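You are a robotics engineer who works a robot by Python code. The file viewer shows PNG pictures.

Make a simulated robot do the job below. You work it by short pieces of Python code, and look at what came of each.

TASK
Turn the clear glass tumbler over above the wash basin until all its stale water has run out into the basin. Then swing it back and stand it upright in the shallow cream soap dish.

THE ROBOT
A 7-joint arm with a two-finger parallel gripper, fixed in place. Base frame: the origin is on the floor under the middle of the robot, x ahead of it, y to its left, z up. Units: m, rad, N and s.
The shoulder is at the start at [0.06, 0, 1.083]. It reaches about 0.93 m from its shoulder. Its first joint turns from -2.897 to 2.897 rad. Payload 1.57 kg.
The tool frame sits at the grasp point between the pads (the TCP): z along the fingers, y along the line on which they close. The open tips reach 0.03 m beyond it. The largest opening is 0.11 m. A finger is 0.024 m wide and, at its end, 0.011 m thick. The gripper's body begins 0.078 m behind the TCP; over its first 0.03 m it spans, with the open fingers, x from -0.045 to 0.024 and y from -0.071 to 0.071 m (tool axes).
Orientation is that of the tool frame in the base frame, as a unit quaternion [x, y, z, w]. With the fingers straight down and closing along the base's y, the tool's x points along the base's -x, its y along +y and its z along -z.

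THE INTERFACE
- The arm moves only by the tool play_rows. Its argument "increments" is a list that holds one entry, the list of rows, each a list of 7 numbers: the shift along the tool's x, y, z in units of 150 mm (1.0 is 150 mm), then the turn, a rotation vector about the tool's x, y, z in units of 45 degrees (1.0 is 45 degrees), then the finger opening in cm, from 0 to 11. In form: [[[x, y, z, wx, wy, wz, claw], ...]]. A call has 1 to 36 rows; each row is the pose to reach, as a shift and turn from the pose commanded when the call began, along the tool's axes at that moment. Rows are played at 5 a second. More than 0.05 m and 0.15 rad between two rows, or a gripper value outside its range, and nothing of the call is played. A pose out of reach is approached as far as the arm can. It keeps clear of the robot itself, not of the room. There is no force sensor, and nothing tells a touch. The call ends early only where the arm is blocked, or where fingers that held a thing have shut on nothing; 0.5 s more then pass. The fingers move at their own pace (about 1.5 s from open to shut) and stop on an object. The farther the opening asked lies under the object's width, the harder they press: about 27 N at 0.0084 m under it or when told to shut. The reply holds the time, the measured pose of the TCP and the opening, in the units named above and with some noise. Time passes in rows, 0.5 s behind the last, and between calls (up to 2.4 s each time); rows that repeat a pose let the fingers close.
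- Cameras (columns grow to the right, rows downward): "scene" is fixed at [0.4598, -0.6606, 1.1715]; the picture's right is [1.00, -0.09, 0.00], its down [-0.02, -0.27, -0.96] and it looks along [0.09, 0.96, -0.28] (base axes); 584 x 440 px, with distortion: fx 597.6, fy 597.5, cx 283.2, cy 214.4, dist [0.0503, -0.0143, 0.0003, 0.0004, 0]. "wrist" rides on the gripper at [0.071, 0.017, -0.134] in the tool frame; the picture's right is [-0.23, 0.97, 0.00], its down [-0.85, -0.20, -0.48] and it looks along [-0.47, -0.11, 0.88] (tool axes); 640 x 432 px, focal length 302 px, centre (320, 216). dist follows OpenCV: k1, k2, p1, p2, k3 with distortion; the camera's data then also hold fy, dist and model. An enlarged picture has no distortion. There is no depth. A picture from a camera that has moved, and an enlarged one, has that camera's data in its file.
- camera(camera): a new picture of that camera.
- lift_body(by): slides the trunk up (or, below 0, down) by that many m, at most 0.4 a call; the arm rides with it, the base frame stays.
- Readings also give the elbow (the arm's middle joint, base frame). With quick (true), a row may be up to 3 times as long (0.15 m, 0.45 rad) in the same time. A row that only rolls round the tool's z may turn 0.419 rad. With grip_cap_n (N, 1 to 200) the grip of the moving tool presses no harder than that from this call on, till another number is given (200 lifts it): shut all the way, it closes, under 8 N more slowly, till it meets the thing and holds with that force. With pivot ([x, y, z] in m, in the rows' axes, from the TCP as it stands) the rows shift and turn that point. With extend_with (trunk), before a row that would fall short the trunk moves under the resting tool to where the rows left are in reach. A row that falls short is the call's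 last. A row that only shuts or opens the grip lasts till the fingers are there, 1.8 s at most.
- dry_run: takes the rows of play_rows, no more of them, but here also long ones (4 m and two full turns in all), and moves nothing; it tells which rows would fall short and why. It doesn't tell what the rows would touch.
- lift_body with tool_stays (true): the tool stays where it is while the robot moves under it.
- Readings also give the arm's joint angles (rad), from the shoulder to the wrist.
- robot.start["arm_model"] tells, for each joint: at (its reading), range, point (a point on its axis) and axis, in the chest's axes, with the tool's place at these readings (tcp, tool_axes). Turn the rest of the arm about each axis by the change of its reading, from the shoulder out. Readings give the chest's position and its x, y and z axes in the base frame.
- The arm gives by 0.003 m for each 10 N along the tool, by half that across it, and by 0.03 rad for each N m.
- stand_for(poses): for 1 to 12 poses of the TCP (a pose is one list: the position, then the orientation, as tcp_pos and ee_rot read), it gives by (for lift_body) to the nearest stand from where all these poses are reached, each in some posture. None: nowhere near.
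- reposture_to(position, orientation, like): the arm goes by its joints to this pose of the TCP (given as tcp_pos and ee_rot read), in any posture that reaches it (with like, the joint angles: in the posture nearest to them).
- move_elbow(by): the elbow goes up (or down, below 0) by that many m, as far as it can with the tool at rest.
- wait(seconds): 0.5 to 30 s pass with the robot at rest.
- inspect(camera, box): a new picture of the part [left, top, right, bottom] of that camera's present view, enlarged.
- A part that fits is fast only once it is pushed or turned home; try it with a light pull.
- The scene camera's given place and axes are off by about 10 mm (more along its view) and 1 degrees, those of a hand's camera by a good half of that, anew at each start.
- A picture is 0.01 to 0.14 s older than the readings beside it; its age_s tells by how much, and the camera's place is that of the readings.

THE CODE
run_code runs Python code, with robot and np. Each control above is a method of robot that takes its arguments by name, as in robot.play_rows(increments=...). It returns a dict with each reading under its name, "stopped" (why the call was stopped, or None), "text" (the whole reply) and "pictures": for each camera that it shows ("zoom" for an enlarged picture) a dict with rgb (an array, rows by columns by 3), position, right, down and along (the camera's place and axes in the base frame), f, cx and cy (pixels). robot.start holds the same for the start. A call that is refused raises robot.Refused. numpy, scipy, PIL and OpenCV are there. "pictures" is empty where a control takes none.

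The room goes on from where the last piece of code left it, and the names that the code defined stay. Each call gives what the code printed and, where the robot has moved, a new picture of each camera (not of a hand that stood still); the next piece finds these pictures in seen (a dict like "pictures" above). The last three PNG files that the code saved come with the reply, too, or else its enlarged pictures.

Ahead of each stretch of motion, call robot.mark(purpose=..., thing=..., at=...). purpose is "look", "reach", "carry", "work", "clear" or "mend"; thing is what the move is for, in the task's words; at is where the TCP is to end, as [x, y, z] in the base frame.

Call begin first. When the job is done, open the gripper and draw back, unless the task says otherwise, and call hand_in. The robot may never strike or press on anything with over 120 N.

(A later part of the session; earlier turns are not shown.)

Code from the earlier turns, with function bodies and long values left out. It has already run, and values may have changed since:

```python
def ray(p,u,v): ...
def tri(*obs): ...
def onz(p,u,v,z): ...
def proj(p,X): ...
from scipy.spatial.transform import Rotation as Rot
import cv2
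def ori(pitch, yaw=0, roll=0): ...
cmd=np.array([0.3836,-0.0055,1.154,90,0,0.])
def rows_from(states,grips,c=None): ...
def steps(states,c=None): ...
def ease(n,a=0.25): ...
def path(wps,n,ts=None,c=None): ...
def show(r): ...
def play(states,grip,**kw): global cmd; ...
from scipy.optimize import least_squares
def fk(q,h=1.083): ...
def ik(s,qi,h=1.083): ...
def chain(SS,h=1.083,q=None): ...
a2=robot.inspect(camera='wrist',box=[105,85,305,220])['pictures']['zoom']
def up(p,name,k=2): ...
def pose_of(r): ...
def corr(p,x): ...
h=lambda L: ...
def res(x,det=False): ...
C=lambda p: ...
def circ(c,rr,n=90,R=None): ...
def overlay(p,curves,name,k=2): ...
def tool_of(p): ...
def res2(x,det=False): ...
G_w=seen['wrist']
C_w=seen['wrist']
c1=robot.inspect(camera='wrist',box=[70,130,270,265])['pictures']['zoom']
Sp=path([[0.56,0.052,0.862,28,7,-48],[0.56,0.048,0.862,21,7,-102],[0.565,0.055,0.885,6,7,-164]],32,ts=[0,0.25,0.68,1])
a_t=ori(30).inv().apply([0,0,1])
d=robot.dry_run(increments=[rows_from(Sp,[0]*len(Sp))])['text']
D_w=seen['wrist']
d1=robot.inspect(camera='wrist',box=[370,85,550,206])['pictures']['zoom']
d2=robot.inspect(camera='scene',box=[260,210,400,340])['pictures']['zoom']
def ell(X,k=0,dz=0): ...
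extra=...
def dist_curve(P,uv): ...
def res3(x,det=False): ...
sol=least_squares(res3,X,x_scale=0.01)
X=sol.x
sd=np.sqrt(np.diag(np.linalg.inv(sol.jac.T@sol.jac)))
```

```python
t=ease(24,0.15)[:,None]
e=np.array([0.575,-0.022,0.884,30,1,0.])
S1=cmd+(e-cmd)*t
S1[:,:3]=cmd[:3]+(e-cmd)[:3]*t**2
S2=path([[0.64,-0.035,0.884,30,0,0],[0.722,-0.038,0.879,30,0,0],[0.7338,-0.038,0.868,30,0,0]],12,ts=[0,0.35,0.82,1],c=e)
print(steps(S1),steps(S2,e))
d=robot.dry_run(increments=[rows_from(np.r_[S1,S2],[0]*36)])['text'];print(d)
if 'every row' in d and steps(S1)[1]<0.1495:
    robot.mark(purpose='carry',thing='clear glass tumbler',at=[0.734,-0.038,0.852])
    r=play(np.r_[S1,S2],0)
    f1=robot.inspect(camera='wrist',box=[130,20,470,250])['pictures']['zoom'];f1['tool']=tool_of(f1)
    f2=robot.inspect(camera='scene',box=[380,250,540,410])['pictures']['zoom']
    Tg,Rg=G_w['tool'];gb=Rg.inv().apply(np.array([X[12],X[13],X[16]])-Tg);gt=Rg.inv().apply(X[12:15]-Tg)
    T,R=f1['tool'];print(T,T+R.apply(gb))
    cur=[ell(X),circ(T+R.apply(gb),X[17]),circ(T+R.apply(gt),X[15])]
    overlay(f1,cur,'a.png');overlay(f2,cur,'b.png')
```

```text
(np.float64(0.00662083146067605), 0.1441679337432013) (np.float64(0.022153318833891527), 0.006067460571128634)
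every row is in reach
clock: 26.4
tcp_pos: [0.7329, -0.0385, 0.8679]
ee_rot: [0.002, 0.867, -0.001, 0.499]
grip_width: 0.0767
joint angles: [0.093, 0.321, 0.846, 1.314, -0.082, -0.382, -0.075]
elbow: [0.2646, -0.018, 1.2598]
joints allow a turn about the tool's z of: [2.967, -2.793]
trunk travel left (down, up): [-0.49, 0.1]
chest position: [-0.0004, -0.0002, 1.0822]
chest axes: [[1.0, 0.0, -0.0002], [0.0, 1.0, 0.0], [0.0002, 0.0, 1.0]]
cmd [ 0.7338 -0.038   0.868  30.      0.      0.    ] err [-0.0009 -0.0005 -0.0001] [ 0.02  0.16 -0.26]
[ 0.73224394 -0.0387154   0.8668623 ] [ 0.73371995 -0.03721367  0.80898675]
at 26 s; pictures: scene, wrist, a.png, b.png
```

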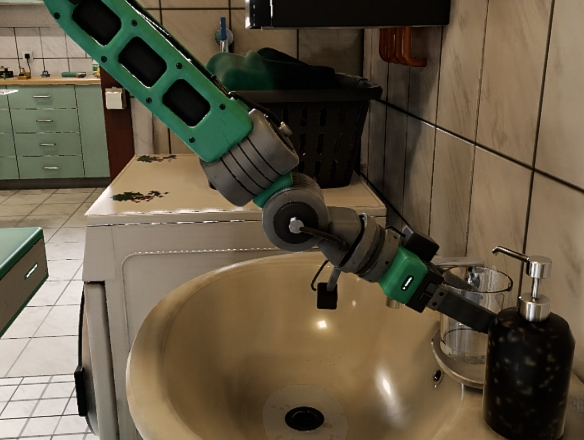

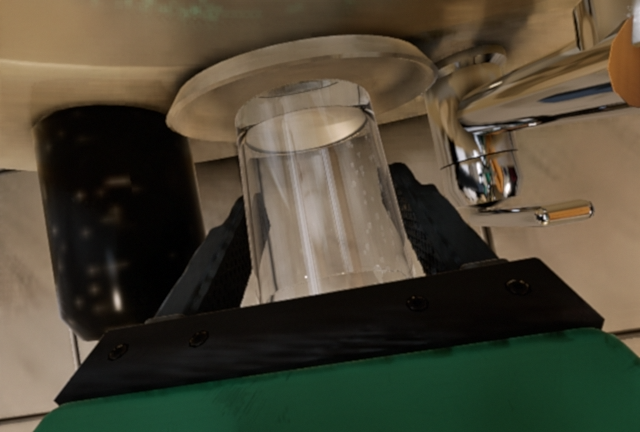

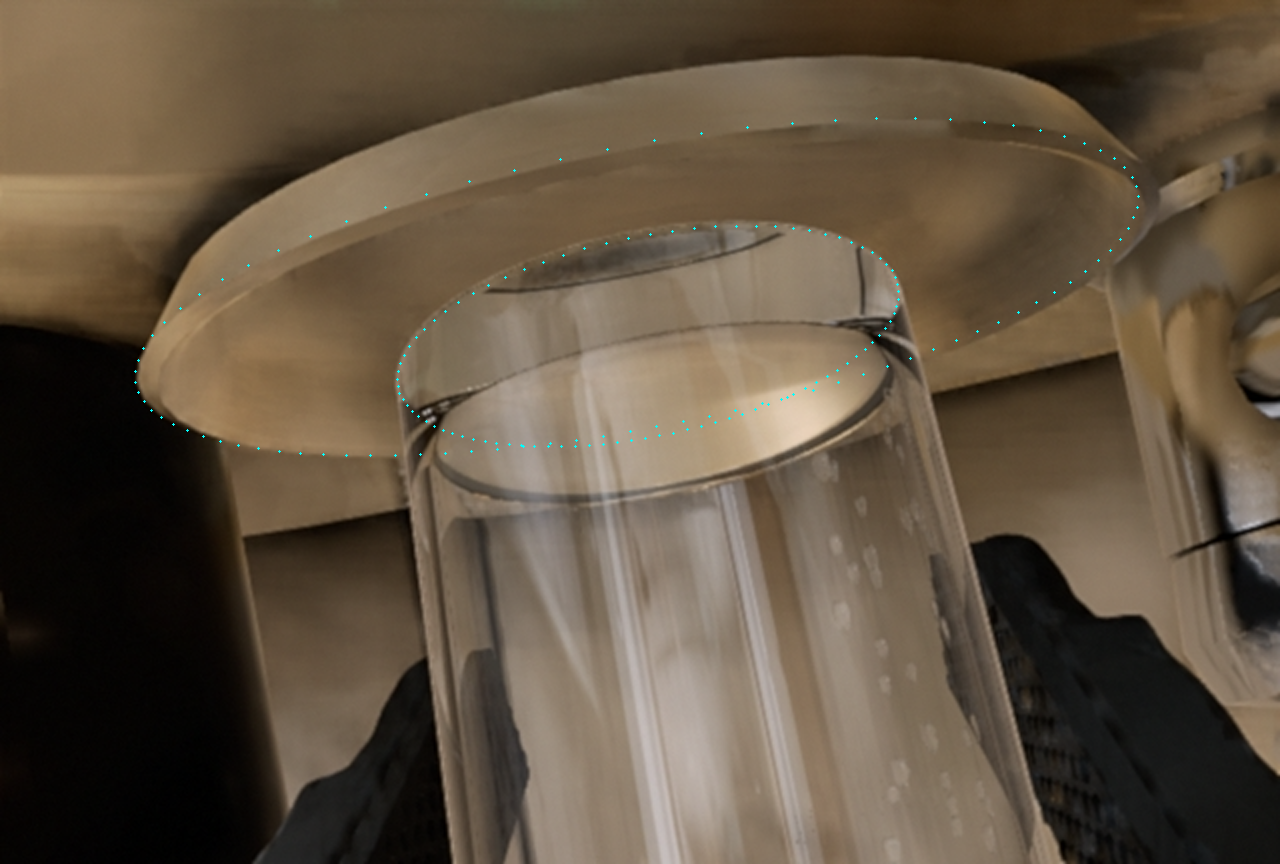

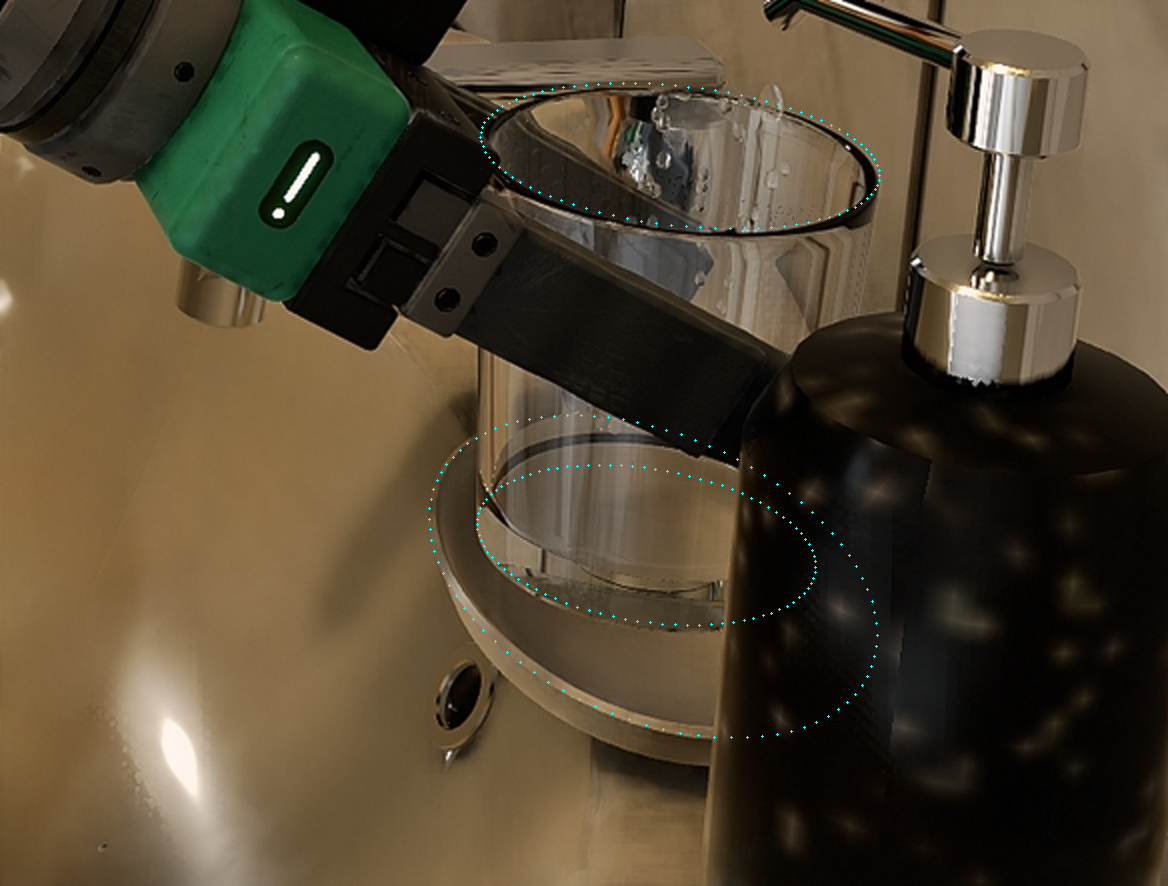

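```python
robot.mark(purpose='carry',thing='clear glass tumbler',at=[0.735,-0.037,0.8515])
S=path([[0.7350,-0.0372,0.8515,30,0,0]],5)
r=play(S,0)
def look():
    global f1,f2
    f1=robot.inspect(camera='wrist',box=[130,20,470,250])['pictures']['zoom'];f1['tool']=tool_of(f1)
    f2=robot.inspect(camera='scene',box=[380,250,540,410])['pictures']['zoom']
look()
T,R=f1['tool'];print(T,T+R.apply(gb),T+R.apply(gt))
cur=[ell(X),circ(T+R.apply(gb),X[17]),circ(T+R.apply(gt),X[15])]
overlay(f1,cur,'a.png');overlay(f2,cur,'b.png')
```

```text
clock: 27.7
tcp_pos: [0.7353, -0.0365, 0.8539]
ee_rot: [0.001, 0.865, -0.003, 0.502]
grip_width: 0.0767
joint angles: [0.089, 0.36, 0.852, 1.288, -0.079, -0.405, -0.077]
elbow: [0.2698, -0.0181, 1.2459]
joints allow a turn about the tool's z of: [2.967, -2.793]
trunk travel left (down, up): [-0.49, 0.1]
chest position: [-0.0008, -0.0001, 1.0824]
chest axes: [[1.0, -0.0001, 0.0002], [0.0001, 1.0, -0.0001], [-0.0002, 0.0001, 1.0]]
cmd [ 0.735  -0.0372  0.8515 30.      0.      0.    ] err [0.0003 0.0007 0.0024] [-0.24 -0.26 -0.27]
[ 0.73447011 -0.03765041  0.85373329] [ 0.73614475 -0.03631092  0.79585916] [ 0.73556855 -0.0363404   0.88778364]
at 28 s; pictures: scene, wrist, a.png, b.png
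```

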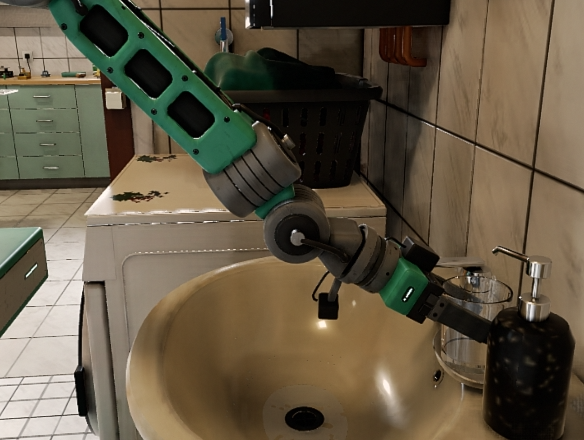

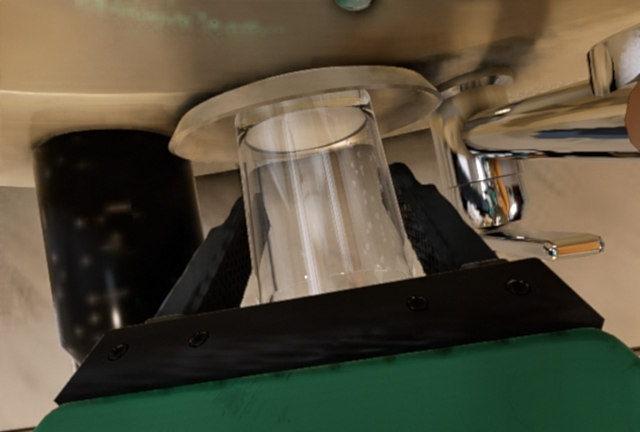

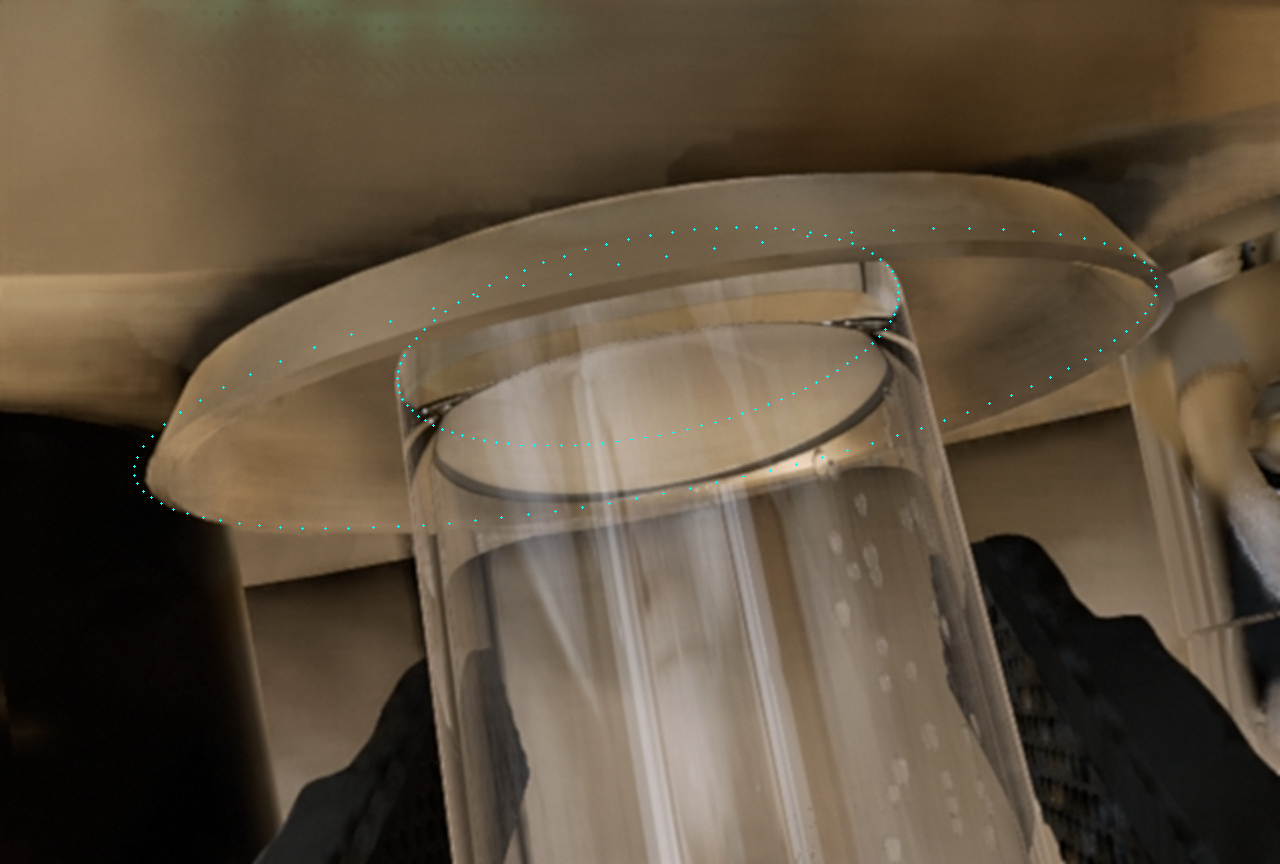

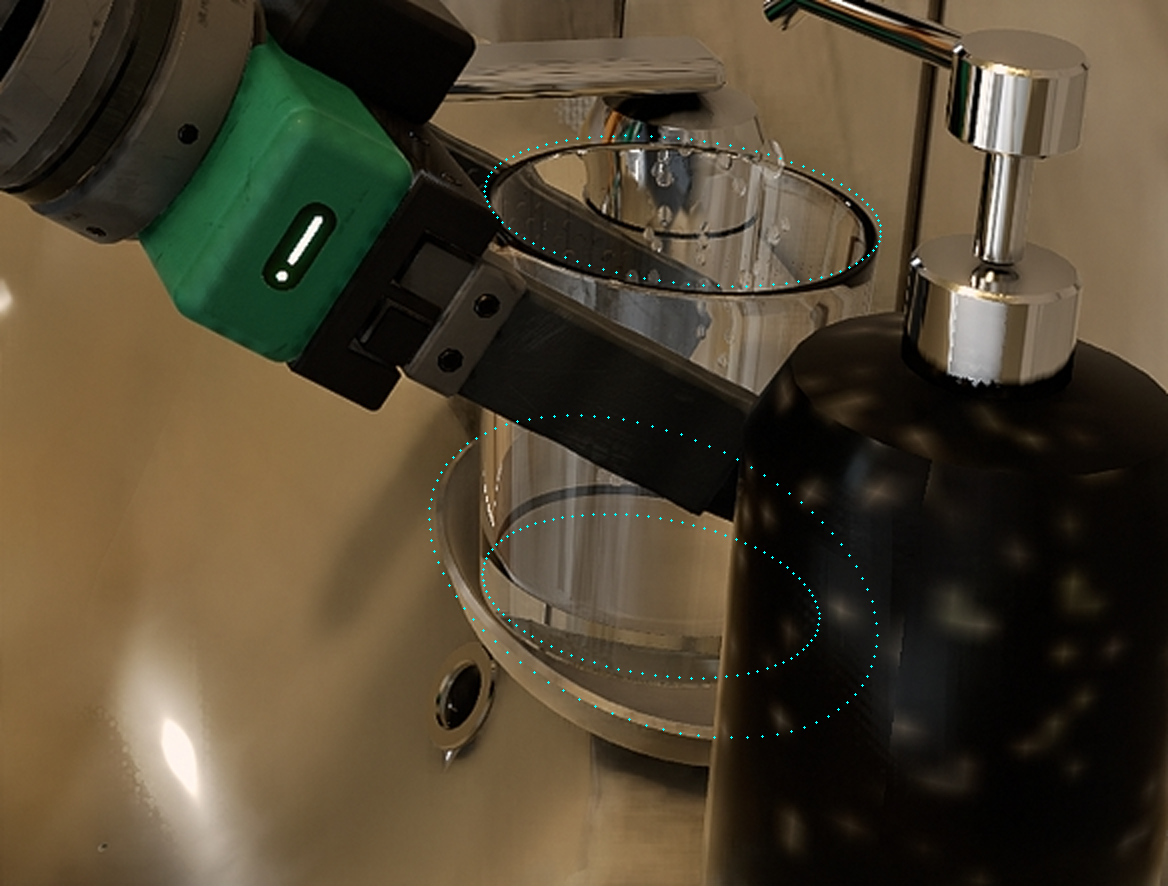

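```python
robot.mark(purpose='clear',thing='clear glass tumbler',at=[0.585,-0.037,0.965])
r=play([cmd.copy()],9.5)
if r['grip_width']>0.09:
    S=path([[0.66,-0.0372,0.898,30,0,0],[0.585,-0.037,0.965,38,0,0]],11)
    g=np.where(S[:,0]<0.645,11,9.5)
    r=play(S,g)
    k1=robot.inspect(camera='scene',box=[380,250,540,410])['pictures']['zoom']
    k2=robot.inspect(camera='wrist',box=[120,0,460,230])['pictures']['zoom'];k2['tool']=tool_of(k2)
    cur=[ell(X),circ([0.7358,-0.0365,0.7945],X[17]),circ([0.7358,-0.0365,0.8865],X[15])]
    overlay(k1,cur,'a.png');overlay(k2,cur,'b.png')
```

```text
clock: 28.6
tcp_pos: [0.7342, -0.0367, 0.8498]
ee_rot: [0.001, 0.865, -0.003, 0.501]
grip_width: 0.095
joint angles: [0.089, 0.365, 0.853, 1.288, -0.08, -0.414, -0.077]
elbow: [0.2764, -0.0197, 1.2492]
joints allow a turn about the tool's z of: [2.967, -2.793]
trunk travel left (down, up): [-0.49, 0.1]
chest position: [-0.0005, -0.0002, 1.0822]
chest axes: [[1.0, 0.0, 0.0], [0.0, 1.0, 0.0], [0.0, 0.0, 1.0]]
cmd [ 0.735  -0.0372  0.8515 30.      0.      0.    ] err [-0.0008  0.0005 -0.0017] [-0.24 -0.16 -0.27]
clock: 31.3
tcp_pos: [0.5848, -0.0364, 0.9639]
ee_rot: [0.003, 0.898, 0.0, 0.439]
grip_width: 0.1099
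joint angles: [0.131, -0.326, 0.785, 1.916, -0.101, -0.138, -0.091]
elbow: [0.1146, -0.0067, 1.3553]
joints allow a turn about the tool's z of: [2.967, -2.793]
trunk travel left (down, up): [-0.49, 0.1]
chest position: [-0.0005, -0.0002, 1.0822]
chest axes: [[1.0, 0.0, -0.0001], [0.0, 1.0, 0.0], [0.0001, 0.0, 1.0]]
cmd [ 0.585 -0.037  0.965 38.     0.     0.   ] err [-0.0002  0.0006 -0.0011] [ 0.15 -0.1  -0.31]
at 31 s; pictures: scene, wrist, a.png, b.png
```

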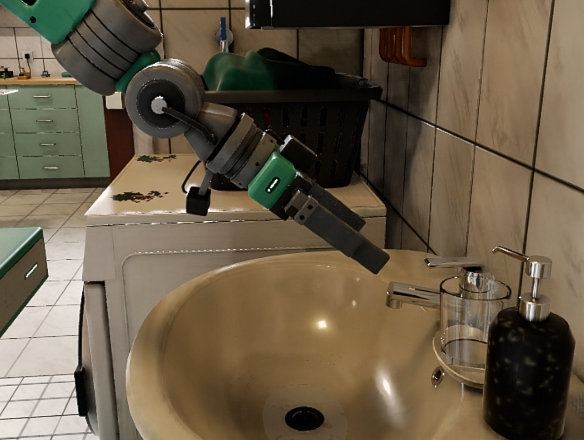

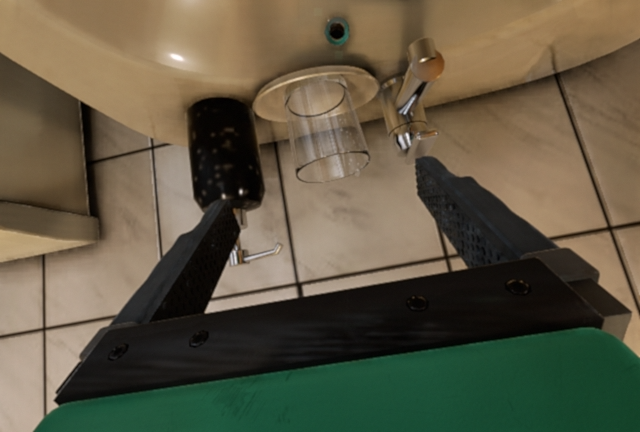

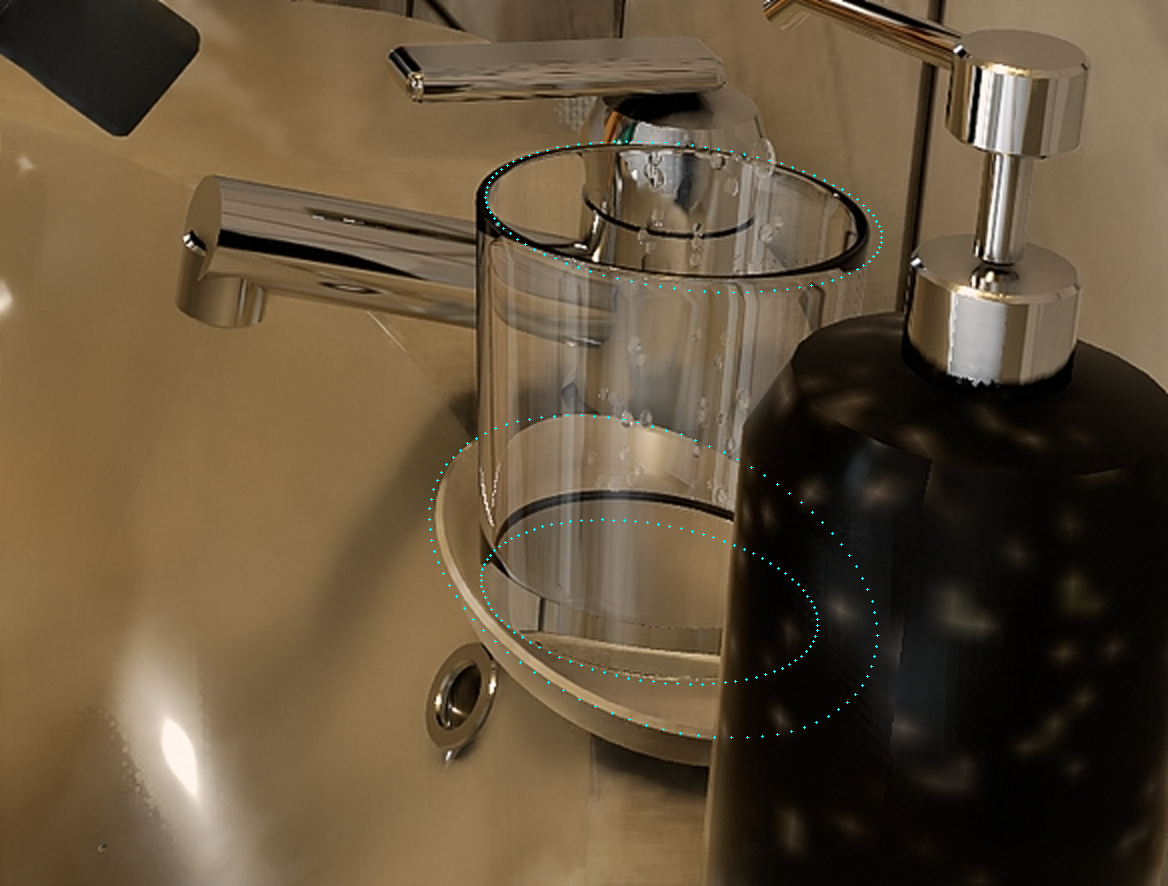

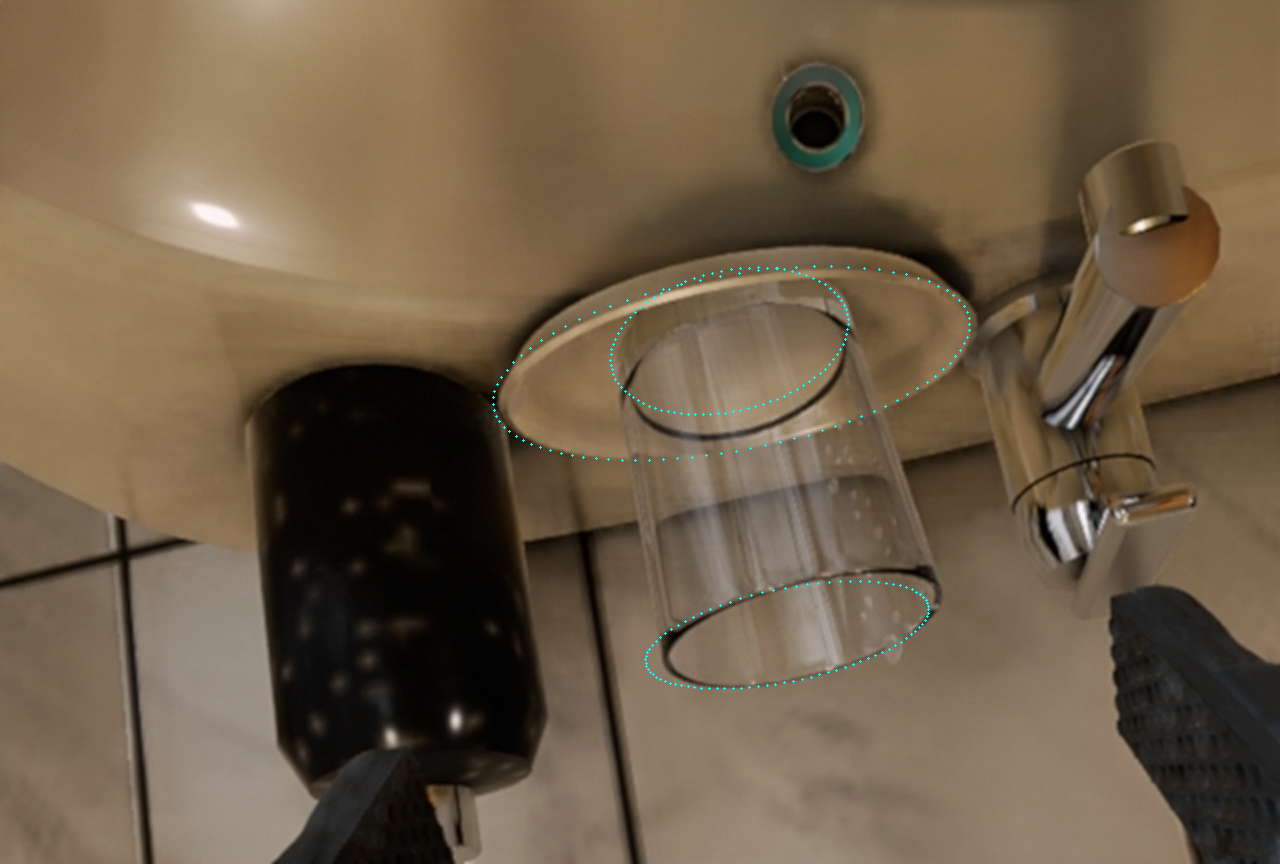

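```python
k3=robot.inspect(camera='scene',box=[380,250,540,410])['pictures']['zoom']
print(np.abs(cv2.blur(k3['rgb'],(3,3)).astype(float)-cv2.blur(k1['rgb'],(3,3))).mean())
obs=[(k1,h([(476,197),(500,165),(550,149),(620,143),(700,148),(780,167),(840,193),(871,230),(840,266),(780,277),(700,278),(620,270),(550,254),(497,228)])),
     (k2,h([(662,650),(690,618),(750,591),(820,573),(890,567),(932,578),(942,600),(915,635),(860,665),(800,682),(730,688),(680,678)]))]
def rr_(x):
    P=circ(x[:3],X[15],R=Rot.from_rotvec([x[3],x[4],0]))
    return np.concatenate([dist_curve(proj(C(p),P),uv)/p['f']/0.001 for p,uv in obs])
s=least_squares(rr_,[0.734,-0.034,0.886,0,0],x_scale=0.01);print(s.x[:3].round(4),np.degrees(s.x[3:]).round(1),np.abs(s.fun).max())
up(k3,'a.png')
k4=robot.inspect(camera='scene',box=[110,220,584,440])['pictures']['zoom'];up(k4,'b.png')
```

```text
0.3936487935104157
[ 0.7356 -0.0319  0.8857] [-1.8 -1.7] 1.8602392791472437
at 31 s; pictures: a.png, b.png
```

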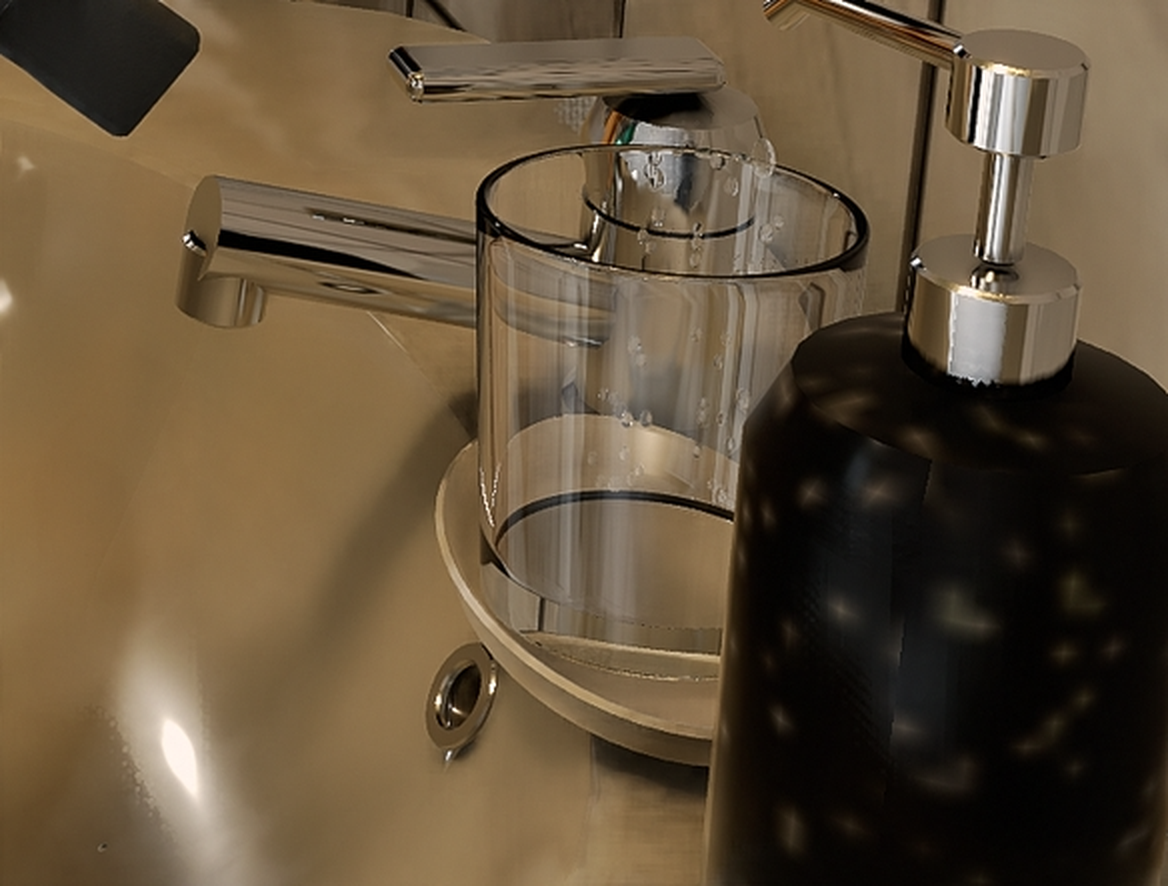

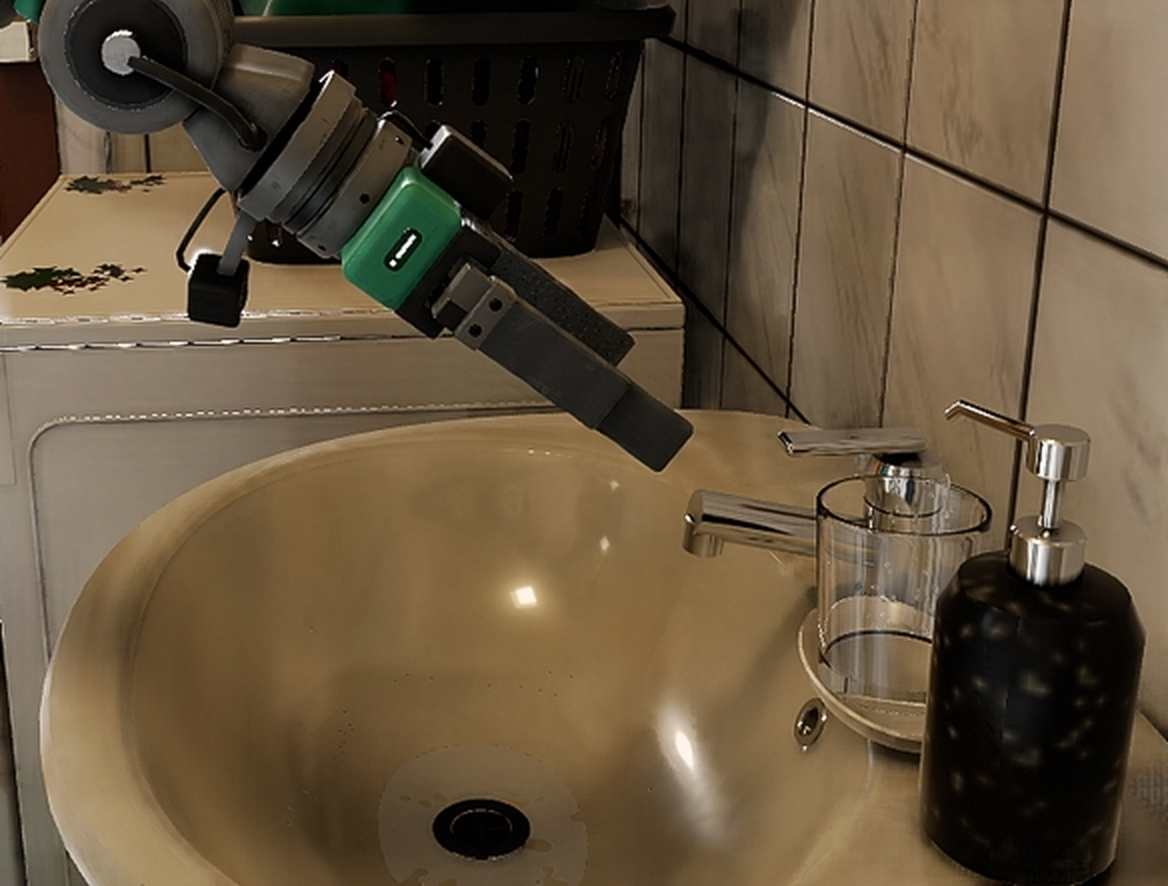

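Request:
hand_in()

```text
Handed in.
```

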